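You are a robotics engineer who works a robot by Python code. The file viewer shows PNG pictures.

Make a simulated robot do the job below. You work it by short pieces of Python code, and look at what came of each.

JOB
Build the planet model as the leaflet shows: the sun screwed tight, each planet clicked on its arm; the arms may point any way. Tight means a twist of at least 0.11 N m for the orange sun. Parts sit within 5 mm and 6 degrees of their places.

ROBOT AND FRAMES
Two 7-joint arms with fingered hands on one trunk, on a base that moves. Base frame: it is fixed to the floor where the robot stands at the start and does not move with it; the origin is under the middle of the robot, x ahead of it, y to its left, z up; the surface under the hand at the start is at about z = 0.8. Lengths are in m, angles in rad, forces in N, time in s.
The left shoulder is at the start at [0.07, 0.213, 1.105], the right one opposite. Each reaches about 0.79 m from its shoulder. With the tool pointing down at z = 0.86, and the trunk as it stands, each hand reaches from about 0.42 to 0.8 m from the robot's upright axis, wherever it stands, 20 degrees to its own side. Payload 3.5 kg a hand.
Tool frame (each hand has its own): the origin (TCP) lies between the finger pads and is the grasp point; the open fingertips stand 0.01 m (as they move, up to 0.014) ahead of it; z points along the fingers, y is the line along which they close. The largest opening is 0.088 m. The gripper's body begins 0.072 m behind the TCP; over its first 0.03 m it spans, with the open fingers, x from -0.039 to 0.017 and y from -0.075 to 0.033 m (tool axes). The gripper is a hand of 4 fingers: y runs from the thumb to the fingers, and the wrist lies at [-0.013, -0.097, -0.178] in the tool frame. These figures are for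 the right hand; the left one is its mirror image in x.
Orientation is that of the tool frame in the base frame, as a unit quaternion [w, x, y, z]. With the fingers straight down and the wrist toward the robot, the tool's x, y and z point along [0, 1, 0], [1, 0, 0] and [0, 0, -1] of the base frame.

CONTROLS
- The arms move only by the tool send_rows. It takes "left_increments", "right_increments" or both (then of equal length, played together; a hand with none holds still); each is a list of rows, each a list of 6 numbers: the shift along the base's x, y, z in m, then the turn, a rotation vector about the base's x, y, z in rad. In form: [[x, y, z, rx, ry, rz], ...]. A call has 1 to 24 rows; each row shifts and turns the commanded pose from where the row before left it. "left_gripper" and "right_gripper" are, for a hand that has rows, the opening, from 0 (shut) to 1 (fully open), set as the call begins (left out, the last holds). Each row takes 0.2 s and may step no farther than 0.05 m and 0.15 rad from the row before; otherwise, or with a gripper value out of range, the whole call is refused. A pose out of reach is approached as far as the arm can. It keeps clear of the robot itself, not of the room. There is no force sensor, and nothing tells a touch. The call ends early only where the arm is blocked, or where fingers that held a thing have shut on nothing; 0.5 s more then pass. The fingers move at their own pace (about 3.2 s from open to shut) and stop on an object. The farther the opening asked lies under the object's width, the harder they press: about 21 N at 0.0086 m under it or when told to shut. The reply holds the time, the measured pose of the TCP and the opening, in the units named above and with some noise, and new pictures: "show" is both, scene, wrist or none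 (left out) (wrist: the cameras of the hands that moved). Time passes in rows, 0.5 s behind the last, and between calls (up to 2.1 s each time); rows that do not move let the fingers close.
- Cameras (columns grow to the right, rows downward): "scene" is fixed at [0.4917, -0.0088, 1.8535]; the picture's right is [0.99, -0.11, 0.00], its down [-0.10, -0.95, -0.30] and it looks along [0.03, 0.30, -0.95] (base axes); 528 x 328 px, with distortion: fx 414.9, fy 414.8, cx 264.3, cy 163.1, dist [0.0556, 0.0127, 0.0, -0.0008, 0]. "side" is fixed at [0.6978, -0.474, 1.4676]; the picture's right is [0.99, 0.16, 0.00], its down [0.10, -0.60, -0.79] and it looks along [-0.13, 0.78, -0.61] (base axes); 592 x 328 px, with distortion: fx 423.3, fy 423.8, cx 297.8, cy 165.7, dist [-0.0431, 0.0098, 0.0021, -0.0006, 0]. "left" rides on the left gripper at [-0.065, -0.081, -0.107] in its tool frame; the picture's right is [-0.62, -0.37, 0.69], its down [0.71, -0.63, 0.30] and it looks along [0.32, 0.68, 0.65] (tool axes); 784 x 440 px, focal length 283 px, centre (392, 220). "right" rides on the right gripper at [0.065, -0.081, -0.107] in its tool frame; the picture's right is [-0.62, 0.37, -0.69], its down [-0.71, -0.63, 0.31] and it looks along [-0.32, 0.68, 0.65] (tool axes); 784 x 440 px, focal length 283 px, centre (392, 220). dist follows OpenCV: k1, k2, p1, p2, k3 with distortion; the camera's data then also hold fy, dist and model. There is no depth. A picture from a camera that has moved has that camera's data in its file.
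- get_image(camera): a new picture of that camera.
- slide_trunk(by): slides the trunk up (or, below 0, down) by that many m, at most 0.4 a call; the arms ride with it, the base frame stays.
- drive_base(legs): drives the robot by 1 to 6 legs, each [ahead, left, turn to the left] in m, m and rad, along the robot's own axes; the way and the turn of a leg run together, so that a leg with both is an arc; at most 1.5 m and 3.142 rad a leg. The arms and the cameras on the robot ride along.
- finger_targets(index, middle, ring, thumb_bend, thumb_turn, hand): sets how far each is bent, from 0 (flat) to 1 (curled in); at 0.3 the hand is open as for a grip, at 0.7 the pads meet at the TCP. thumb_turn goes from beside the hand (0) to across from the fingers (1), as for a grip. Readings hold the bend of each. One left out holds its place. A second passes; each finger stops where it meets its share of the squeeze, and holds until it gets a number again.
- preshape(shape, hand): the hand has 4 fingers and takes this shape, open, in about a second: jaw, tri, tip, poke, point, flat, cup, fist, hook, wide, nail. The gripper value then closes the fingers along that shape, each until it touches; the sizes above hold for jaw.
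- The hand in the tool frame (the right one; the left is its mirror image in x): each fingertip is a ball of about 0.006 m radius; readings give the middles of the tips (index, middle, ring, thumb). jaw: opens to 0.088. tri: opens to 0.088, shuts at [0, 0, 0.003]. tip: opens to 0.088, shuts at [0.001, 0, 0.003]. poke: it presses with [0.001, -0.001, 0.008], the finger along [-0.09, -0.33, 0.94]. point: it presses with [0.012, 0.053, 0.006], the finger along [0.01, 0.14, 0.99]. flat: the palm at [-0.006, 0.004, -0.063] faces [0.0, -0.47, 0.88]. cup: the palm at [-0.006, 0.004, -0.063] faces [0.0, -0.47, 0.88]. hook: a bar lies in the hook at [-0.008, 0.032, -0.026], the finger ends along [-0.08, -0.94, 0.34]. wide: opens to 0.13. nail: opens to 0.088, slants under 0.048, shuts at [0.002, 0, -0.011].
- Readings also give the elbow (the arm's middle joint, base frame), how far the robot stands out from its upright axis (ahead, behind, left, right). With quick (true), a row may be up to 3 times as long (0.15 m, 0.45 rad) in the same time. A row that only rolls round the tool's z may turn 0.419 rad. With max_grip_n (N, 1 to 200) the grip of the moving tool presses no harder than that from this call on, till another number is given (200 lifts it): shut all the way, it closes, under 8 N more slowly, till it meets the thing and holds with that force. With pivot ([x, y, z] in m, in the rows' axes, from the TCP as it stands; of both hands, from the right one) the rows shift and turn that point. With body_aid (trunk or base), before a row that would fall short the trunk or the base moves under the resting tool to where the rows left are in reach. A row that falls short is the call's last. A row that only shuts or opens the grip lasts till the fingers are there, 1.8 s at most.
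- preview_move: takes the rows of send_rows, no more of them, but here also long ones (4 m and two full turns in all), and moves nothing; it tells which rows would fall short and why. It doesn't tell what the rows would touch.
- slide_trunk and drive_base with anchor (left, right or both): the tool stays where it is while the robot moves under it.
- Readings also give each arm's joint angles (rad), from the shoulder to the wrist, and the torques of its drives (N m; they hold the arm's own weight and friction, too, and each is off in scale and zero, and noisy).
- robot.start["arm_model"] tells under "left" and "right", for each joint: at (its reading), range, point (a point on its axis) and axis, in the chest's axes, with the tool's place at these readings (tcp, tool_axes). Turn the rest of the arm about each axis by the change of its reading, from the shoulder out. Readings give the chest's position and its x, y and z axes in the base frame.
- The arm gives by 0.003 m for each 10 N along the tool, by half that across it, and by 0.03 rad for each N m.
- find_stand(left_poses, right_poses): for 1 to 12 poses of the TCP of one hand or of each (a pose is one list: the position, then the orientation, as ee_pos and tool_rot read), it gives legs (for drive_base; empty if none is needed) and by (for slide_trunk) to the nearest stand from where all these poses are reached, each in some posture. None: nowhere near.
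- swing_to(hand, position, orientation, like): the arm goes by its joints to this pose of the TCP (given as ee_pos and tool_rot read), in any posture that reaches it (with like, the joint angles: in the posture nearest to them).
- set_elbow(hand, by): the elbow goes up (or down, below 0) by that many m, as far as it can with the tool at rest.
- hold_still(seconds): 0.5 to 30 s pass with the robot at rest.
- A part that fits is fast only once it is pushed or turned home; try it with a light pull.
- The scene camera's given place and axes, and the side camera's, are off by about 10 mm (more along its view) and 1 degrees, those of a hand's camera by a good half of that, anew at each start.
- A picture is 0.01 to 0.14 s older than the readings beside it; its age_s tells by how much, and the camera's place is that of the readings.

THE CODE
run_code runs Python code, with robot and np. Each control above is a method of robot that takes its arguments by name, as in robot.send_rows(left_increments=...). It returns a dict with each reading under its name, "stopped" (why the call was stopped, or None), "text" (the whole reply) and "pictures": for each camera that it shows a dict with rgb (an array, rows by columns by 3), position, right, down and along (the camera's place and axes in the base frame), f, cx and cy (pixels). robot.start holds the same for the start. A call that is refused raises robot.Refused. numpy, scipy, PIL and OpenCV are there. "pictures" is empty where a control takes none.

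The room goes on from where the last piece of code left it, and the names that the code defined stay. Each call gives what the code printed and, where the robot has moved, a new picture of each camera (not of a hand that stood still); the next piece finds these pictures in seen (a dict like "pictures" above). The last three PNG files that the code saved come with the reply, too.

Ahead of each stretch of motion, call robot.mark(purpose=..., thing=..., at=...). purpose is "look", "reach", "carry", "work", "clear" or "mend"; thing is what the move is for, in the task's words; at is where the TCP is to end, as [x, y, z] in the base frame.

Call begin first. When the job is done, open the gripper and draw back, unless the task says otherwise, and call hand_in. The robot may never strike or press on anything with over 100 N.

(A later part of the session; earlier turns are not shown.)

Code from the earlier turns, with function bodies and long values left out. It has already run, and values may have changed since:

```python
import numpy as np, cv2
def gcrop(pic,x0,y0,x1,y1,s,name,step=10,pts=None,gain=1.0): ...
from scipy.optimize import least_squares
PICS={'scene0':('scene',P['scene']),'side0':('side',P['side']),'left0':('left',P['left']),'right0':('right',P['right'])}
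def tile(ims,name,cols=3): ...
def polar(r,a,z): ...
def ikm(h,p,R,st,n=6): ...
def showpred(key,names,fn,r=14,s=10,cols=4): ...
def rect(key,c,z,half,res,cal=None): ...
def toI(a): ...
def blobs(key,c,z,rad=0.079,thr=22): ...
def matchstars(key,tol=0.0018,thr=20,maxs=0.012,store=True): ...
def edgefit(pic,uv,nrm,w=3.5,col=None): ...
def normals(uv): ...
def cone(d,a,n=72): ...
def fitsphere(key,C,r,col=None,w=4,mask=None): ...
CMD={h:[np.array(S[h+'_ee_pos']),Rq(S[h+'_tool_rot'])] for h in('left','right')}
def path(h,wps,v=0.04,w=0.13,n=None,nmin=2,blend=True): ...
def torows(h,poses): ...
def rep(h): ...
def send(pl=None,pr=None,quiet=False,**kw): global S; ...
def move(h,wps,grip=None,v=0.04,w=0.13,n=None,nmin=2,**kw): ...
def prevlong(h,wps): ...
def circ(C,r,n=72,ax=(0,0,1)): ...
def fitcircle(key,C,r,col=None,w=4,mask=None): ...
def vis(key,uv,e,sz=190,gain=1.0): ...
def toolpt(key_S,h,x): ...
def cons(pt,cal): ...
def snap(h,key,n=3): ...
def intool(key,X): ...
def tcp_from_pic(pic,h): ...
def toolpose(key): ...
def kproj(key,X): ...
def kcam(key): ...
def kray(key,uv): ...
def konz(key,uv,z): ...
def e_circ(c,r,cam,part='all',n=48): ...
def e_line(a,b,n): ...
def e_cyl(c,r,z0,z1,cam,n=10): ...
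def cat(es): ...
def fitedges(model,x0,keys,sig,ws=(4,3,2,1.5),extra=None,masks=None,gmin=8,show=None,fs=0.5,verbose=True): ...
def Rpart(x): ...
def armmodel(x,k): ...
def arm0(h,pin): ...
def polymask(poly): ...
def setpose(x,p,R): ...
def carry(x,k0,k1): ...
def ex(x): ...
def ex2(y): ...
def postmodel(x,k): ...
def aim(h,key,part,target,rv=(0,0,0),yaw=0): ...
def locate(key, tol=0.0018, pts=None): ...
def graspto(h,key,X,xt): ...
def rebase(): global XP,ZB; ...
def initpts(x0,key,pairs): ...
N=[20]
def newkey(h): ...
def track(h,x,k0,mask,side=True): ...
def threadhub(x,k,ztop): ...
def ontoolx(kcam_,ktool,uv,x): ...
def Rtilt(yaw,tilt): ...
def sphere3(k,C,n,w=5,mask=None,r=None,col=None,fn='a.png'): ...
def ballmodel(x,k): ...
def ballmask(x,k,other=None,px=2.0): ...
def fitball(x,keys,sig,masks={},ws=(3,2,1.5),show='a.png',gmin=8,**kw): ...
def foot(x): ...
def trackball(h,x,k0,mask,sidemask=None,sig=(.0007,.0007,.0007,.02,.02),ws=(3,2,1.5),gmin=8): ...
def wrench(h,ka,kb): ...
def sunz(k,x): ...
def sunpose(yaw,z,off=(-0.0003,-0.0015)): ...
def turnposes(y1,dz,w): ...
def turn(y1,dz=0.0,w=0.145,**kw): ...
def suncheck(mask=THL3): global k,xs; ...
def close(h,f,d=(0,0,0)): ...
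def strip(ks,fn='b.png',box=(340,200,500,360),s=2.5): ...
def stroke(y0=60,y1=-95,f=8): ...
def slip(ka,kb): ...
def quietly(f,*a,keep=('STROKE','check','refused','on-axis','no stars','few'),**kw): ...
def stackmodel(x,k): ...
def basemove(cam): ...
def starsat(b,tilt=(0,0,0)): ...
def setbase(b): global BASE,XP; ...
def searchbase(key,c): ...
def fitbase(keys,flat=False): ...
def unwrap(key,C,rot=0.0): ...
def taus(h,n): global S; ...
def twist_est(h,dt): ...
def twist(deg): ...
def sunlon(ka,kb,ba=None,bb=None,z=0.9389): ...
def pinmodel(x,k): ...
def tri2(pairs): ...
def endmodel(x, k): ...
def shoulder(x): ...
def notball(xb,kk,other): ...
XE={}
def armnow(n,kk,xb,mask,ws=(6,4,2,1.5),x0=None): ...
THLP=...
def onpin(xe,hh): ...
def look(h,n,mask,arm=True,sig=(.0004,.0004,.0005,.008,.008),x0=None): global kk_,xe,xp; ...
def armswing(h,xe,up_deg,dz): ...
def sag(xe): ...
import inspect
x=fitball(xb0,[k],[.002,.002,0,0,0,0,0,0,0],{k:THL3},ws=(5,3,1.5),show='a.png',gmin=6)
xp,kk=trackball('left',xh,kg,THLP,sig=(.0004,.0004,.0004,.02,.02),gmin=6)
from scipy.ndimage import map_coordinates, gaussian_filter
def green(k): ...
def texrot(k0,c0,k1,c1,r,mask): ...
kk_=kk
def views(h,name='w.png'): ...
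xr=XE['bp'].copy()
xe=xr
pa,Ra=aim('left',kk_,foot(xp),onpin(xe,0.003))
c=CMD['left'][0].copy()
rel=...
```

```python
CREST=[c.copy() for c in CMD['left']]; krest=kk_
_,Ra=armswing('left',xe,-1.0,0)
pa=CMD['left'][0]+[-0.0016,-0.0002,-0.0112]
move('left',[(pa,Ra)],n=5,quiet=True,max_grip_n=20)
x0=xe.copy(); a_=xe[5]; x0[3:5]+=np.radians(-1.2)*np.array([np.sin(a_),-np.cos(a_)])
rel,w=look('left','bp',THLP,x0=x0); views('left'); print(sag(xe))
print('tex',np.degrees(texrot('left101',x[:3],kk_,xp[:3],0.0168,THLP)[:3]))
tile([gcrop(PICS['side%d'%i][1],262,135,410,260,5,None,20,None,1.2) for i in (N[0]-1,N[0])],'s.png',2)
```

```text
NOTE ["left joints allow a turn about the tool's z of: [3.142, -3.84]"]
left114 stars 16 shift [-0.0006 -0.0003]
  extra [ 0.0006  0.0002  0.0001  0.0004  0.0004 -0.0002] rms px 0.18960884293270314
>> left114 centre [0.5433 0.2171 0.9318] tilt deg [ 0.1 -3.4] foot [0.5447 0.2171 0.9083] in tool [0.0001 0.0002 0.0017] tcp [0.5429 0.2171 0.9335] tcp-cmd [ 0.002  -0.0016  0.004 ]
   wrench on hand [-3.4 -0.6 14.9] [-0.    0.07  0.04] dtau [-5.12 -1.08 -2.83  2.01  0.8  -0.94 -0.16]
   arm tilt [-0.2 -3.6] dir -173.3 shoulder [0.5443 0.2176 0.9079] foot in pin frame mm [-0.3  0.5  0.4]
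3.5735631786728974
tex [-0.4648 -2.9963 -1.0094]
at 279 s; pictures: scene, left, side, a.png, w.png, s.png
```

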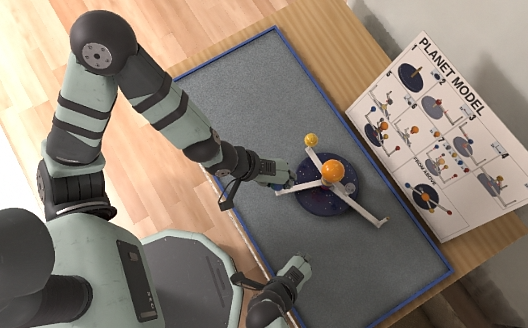

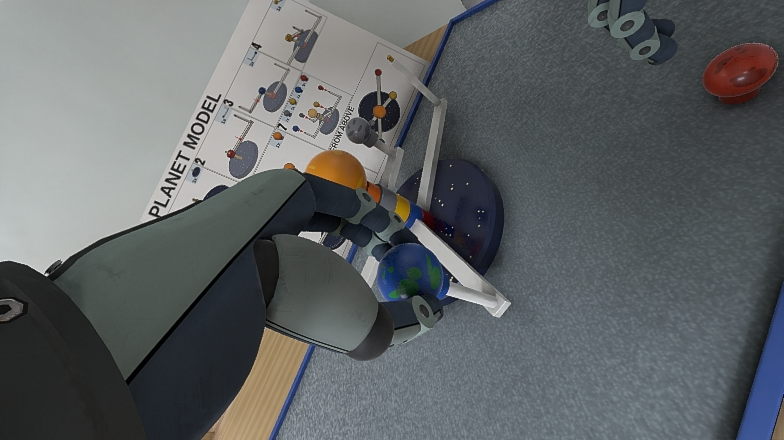

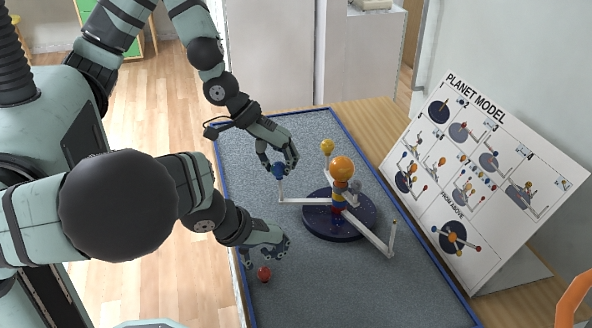

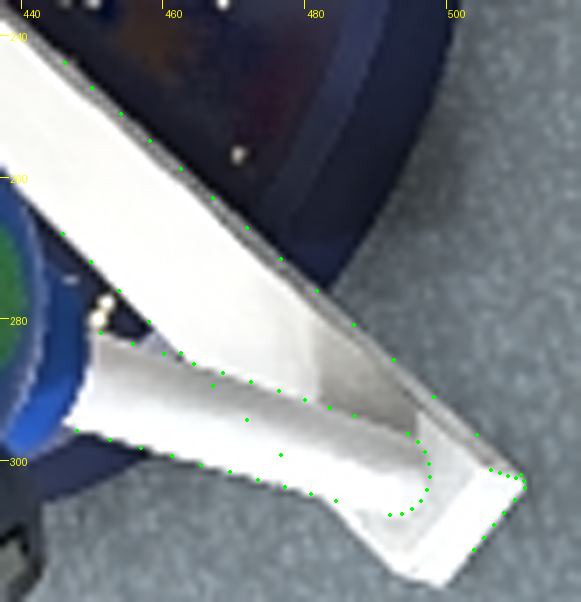

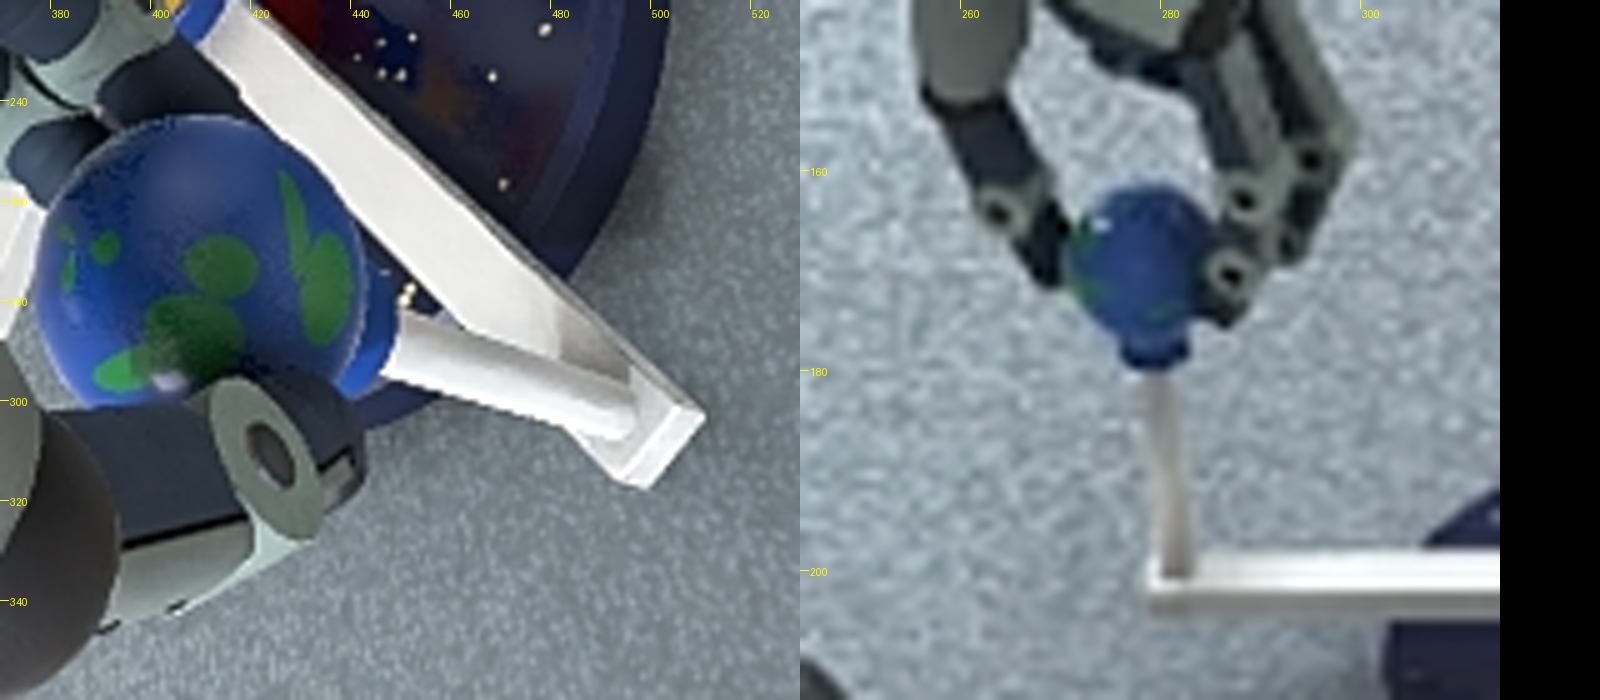

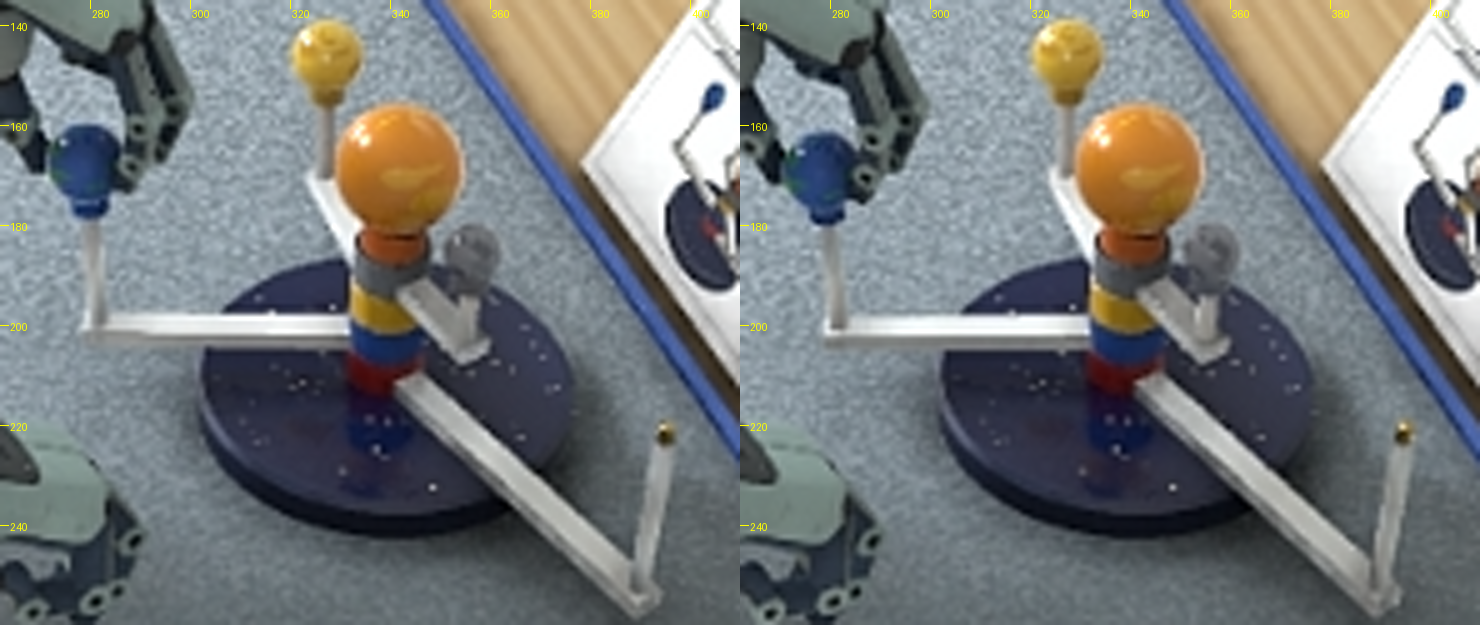

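```python
pa=CREST[0]+[0,0,0.004]
robot.mark(purpose='work',thing='blue planet',at=[float(v) for v in pa])
move('left',[(CREST[0],CREST[1]),(pa,CREST[1])],n=4,quiet=True)
x0=xe.copy(); a_=xe[5]; x0[3:5]+=np.radians(2.2)*np.array([np.sin(a_),-np.cos(a_)])
rel,w=look('left','bp',THLP,x0=x0); views('left'); print(sag(xe)); wrench('left',krest,kk_)
print('tex',np.degrees(texrot('left101',x[:3],kk_,xp[:3],0.0168,THLP)[:3]))
```

```text
NOTE ["left joints allow a turn about the tool's z of: [3.142, -4.014]"]
left115 stars 17 shift [-0.0005 -0.0009]
  extra [ 0.0007  0.0005 -0.0002  0.0004 -0.0001  0.0014] rms px 0.17953625659338926
>> left115 centre [0.5452 0.218  0.9388] tilt deg [ 0.1 -1.7] foot [0.5459 0.2181 0.9152] in tool [-0.0005  0.0001  0.0021] tcp [0.5451 0.2185 0.9408] tcp-cmd [ 0.0026 -0.0004 -0.0039]
   wrench on hand [ 4.1  0.4 -3.6] [-0.04 -0.04 -0.09] dtau [ 0.45 -0.16  0.66  0.75 -0.03 -0.37  0.06]
   arm tilt [-0.8 -1.4] dir -173.5 shoulder [0.5464 0.2188 0.913 ] foot in pin frame mm [0.5 0.7 2.2]
1.3366896671926476
   wrench on hand [ 5.   0.1 -7.6] [-0.04 -0.12 -0.14] dtau [ 1.92 -0.12  1.19 -0.08 -0.1  -0.22  0.12]
tex [-0.6525 -1.0391 -0.855 ]
at 281 s; pictures: scene, left, side, a.png, w.png
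```

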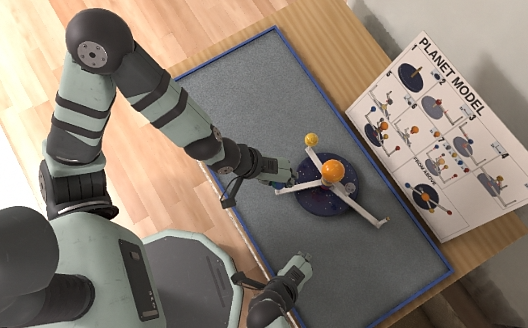

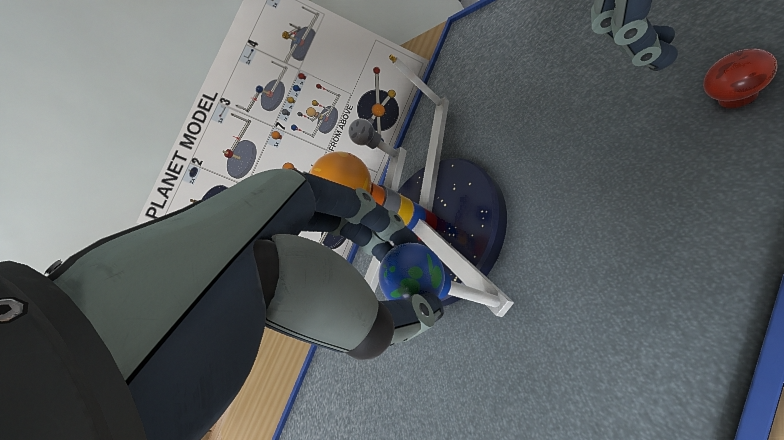

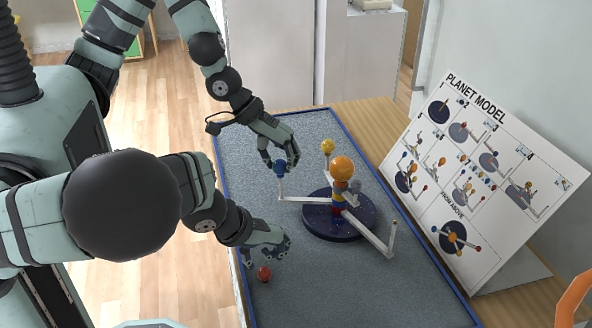

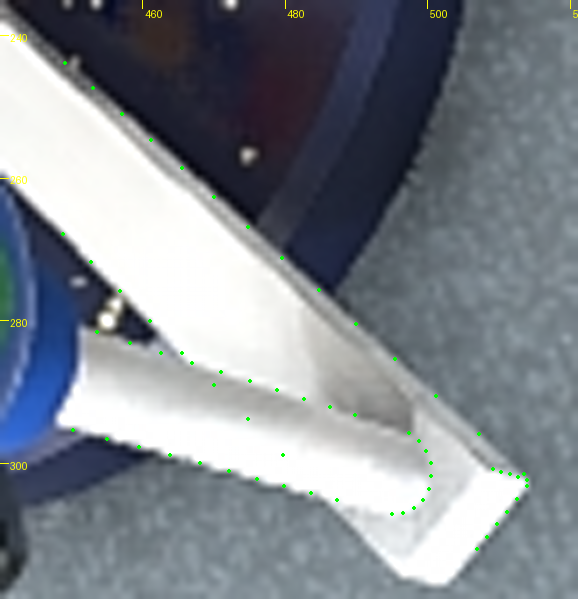

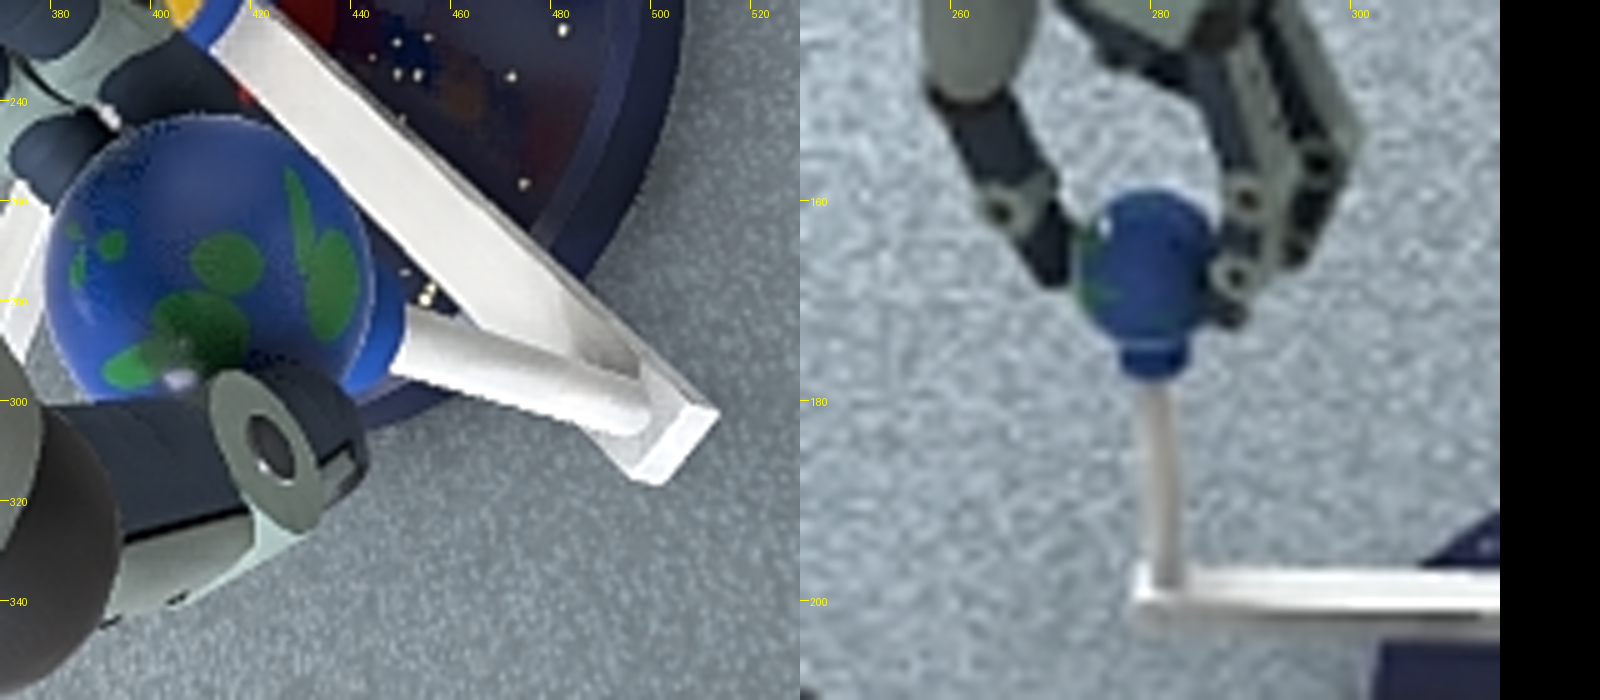

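```python
def fullarm(x,k):
    R=Rpart(x); cam=R.T@(kcam(k)-x[:3]); L,zt,en,hw,bt,bb,rr=x[6:13]; s=np.sign(cam[1]); a=0.022
    es=[e_line([a,s*hw,bb],[L+en-.001,s*hw,bb],40),e_line([a,-s*hw,bt],[L-.010,-s*hw,bt],36),e_cyl([L,0],rr,bt+0.009,zt-0.008,cam,20),
        e_line([L+en,s*hw,bb+.001],[L+en,s*hw,bt-.001],5),e_line([L+en,s*hw*.9,bt if cam[0]<L+en else bb],[L+en,-s*hw*.7,bt if cam[0]<L+en else bb],8)]
    X,T=cat(es); return x[:3]+X@R.T,T@R.T
def ballof(z,xb):
    R=Rpart(z); c=shoulder(z)+R@np.array([z[14],z[15],z[13]+xb[7]]); return np.r_[c,z[3:5]+z[16:18],0,xb[6:9]]
def jointmodel(xb):
    def m(z,k):
        A=fullarm(z,k); B=ballmodel(ballof(z,xb),k); return np.r_[A[0],B[0]],np.r_[A[1],B[1]]
    return m
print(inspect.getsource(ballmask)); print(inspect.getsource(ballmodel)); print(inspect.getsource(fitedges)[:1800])
# plain differential measure in the side pictures
def shift(k0,k1,box,guess=(0,0)):
    A=gaussian_filter(PICS[k0][1]['rgb'].astype(float),(0.6,0.6,0));B=gaussian_filter(PICS[k1][1]['rgb'].astype(float),(0.6,0.6,0))
    yy,xx=np.mgrid[box[1]:box[3],box[0]:box[2]]; a=A[yy,xx]
    f=lambda p:(np.stack([map_coordinates(B[...,c],[yy+p[1],xx+p[0]],order=3) for c in range(3)],-1)*p[2]-a).ravel()
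    return least_squares(f,[*guess,1.0],loss='soft_l1',f_scale=8,diff_step=None).x[:2]
for i in [105,106,107,108,109,112,113,114,115]:
    k1='side%d'%i; g={105:-2,108:-3,109:-3.5,114:1.3,115:-1}.get(i,0)
    top=shift('side113',k1,(274,157,284,164),(0,g)); neck=shift('side113',k1,(274,175,286,181),(0,g)); end=shift('side113',k1,(276,195,300,206)); hub=shift('side113',k1,(312,194,330,207))
    print(i,'top',top.round(2),'neck',neck.round(2),'end',end.round(2),'hub',hub.round(2),'gap mm by top %.1f neck %.1f'%((end[1]-top[1])/0.37,(end[1]-neck[1])/0.37))
```

```text
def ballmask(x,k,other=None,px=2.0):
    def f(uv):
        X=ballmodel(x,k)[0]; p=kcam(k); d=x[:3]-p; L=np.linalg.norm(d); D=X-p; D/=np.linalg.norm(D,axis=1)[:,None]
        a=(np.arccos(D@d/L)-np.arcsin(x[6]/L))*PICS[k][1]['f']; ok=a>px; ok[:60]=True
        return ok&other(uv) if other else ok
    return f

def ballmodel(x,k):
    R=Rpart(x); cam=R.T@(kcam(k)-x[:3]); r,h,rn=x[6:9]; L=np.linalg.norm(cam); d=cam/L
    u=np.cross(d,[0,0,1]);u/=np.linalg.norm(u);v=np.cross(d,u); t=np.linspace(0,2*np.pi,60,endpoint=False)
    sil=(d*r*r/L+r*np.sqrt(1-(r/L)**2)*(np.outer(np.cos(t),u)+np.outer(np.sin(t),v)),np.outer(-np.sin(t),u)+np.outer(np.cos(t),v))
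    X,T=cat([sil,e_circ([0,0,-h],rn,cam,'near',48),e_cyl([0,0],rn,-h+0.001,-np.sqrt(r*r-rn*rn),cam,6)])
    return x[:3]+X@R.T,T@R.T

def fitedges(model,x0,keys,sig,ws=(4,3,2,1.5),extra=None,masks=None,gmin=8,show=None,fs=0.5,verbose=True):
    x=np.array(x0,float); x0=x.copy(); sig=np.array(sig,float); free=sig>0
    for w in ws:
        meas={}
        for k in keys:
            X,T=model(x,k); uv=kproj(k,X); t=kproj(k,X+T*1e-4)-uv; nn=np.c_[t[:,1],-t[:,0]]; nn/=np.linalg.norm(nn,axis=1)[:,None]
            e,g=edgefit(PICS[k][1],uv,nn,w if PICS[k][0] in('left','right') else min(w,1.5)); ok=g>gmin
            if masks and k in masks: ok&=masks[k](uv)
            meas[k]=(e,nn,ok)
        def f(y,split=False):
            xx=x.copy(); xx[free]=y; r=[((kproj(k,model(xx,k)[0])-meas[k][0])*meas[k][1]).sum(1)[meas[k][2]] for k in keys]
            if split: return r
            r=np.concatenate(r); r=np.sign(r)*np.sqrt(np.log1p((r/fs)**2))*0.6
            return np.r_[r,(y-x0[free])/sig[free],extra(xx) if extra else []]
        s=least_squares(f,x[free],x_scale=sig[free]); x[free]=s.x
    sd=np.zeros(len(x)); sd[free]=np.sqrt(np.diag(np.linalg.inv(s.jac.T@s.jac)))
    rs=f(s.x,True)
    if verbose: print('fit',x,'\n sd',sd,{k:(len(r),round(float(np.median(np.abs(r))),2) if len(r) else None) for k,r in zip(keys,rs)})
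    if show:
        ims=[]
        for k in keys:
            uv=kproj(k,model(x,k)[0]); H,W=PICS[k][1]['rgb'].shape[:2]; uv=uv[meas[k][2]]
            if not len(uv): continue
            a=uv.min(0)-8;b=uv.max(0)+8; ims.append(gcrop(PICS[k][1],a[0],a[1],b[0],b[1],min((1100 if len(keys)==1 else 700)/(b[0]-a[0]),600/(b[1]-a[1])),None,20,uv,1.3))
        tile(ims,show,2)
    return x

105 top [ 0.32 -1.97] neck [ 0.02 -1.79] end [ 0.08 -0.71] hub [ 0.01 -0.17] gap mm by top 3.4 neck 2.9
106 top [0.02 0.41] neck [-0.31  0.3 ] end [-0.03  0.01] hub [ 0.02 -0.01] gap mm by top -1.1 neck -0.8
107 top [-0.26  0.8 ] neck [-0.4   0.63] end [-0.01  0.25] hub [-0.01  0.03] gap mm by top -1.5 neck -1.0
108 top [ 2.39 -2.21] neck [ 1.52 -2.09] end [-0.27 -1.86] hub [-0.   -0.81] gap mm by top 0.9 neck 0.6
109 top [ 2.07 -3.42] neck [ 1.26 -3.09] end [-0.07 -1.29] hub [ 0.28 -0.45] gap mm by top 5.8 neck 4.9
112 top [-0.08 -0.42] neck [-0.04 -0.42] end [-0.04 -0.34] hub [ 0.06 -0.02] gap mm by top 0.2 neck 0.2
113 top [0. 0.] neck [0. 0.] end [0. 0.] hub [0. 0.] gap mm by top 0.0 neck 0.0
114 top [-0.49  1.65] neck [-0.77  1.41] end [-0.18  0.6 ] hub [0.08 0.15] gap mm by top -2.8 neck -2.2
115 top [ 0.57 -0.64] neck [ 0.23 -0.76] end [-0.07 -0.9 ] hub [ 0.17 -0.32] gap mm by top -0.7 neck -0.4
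at 281 s; pictures: none, as the robot has not moved
```

```python
kprev=kk_
pa=CMD['left'][0]+[0.0003,0,0.003]
move('left',[(pa,None)],n=2,quiet=True)
rel,w=look('left','bp',THLP); views('left'); print(sag(xe)); wrench('left',kprev,kk_)
print('tex',np.degrees(texrot('left101',x[:3],kk_,xp[:3],0.0168,THLP)[:3]))
k1='side%d'%N[0]; g=-1.6
top=shift('side113',k1,(274,157,284,164),(0,g)); neck=shift('side113',k1,(274,175,286,181),(0,g)); end=shift('side113',k1,(276,195,300,206)); hub=shift('side113',k1,(312,194,330,207))
print('top',top.round(2),'neck',neck.round(2),'end',end.round(2),'hub',hub.round(2),'gap mm by top %.1f neck %.1f'%((end[1]-top[1])/0.37,(end[1]-neck[1])/0.37))
```

```text
NOTE ["left joints allow a turn about the tool's z of: [3.142, -4.014]"]
left116 stars 15 shift [-0.0008  0.0006]
  extra [ 0.0008 -0.0005  0.0001 -0.0002 -0.     -0.0002] rms px 0.14080267909475241
>> left116 centre [0.546  0.218  0.9402] tilt deg [ 0.1 -1.6] foot [0.5467 0.218  0.9167] in tool [-0.0006  0.0001  0.002 ] tcp [0.5458 0.2186 0.9423] tcp-cmd [ 0.003  -0.0003 -0.0054]
   wrench on hand [ 5.1  0.4 -4.7] [-0.02 -0.01 -0.05] dtau [ 0.73  0.29  0.82  0.98 -0.13 -0.39  0.04]
   arm tilt [-0.8 -0.8] dir -173.5 shoulder [0.5471 0.2187 0.9145] foot in pin frame mm [0.5 0.7 2.1]
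0.6657714144092898
   wrench on hand [ 1.   0.  -1.2] [0.02 0.02 0.05] dtau [ 0.28  0.45  0.16  0.23 -0.1  -0.02 -0.02]
tex [-0.7923  0.167  -0.6425]
top [ 0.83 -1.32] neck [ 0.57 -1.39] end [-0.15 -1.41] hub [-0.15 -0.72] gap mm by top -0.2 neck -0.0
at 281 s; pictures: scene, side, a.png, w.png
```

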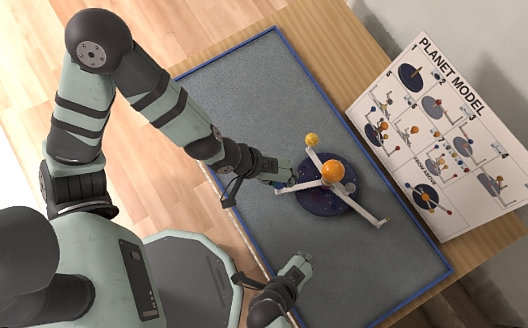

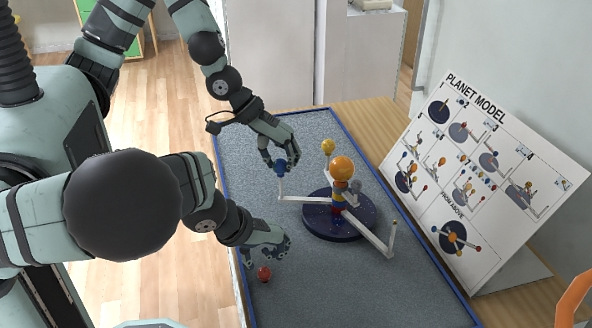

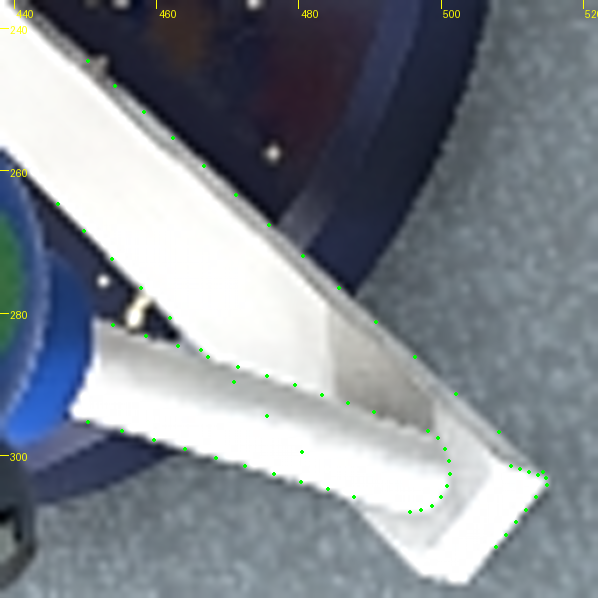

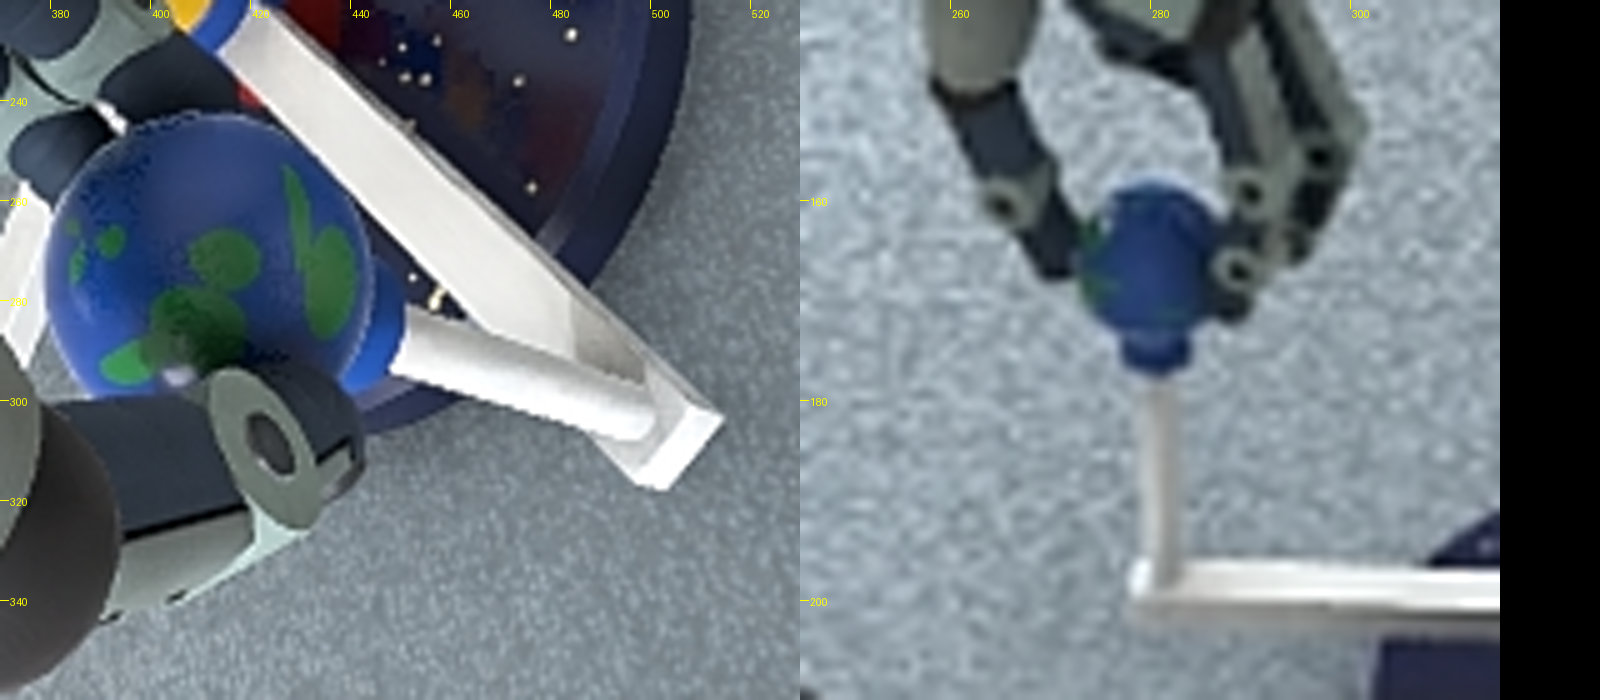

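```python
print([k for k in PICS if k.startswith('side') and k[4:].isdigit() and 77<int(k[4:])<101])
def diffs(ref,ids,ball,endp,hubp,r):
    u=kproj(ref,np.array(ball)).ravel(); e=kproj(ref,np.array(endp)).ravel(); h_=kproj(ref,np.array(hubp)).ravel()
    bx=lambda c,a,b:(int(c[0]-a),int(c[1]-b),int(c[0]+a+1),int(c[1]+b+1))
    print(u,e,h_)
    for i in ids:
        k1='side%d'%i
        if k1 not in PICS: continue
        b=shift(ref,k1,bx(u,r,r),(0,-1 if i>ids[2] else 0)); en=shift(ref,k1,bx(e,6,5)); hb=shift(ref,k1,bx(h_,5,5))
        print(i,'ball',b.round(2),'end',en.round(2),'hub',hb.round(2))
diffs('side95',[94,95,96,97,98,99],[0.636,0.314,0.925],[0.637,0.313,0.870],[0.655,0.275,0.871],6)
diffs('side82',[80,81,82,83,84,85,86],[0.710,0.19,0.922],[0.712,0.188,0.887],[0.693,0.21,0.888],5)
tile([gcrop(PICS['side%d'%i][1],300,125,360,200,7,None,20,None,1.2) for i in range(93,100) if 'side%d'%i in PICS],'s.png',4)
tile([gcrop(PICS['left%d'%i][1],370,180,520,325,3.2,None,20,None,1.2) for i in range(93,100)],'w.png',4)
tile([gcrop(PICS['right%d'%i][1],270,180,420,325,3.2,None,20,None,1.3) for i in range(79,87)],'r.png',4)
```

```text
['side78', 'side79', 'side80', 'side81', 'side82', 'side83', 'side84', 'side85', 'side91', 'side92', 'side93', 'side94', 'side95', 'side96', 'side97', 'side98']
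[327.3178 150.8899] [326.765  170.5278] [332.7534 180.9725]
94 ball [-0.06 -0.57] end [-0.   -0.32] hub [ 0.09 -0.13]
95 ball [0. 0.] end [0. 0.] hub [0. 0.]
96 ball [0.06 0.13] end [0.07 0.27] hub [0.04 0.01]
97 ball [ 0.56 -1.16] end [ 0.09 -1.53] hub [ 0.19 -0.06]
98 ball [ 0.44 -1.26] end [-0.06 -1.91] hub [ 0.17 -0.04]
[356.713  189.9472] [356.247  203.7336] [347.8806 195.511 ]
80 ball [ 0.27 -2.61] end [ 0.54 -0.2 ] hub [-0.13 -0.43]
81 ball [-0.01 -0.8 ] end [ 0.01 -0.08] hub [-0.16 -0.27]
82 ball [0. 0.] end [0. 0.] hub [0. 0.]
83 ball [0.16 0.1 ] end [-0.    0.03] hub [-0.01  0.1 ]
84 ball [-0.66 -2.34] end [-0.03 -1.43] hub [-0.26 -0.72]
85 ball [-0.61 -2.36] end [-0.08 -1.39] hub [-0.2 -0.7]
at 281 s; pictures: s.png, w.png, r.png
```

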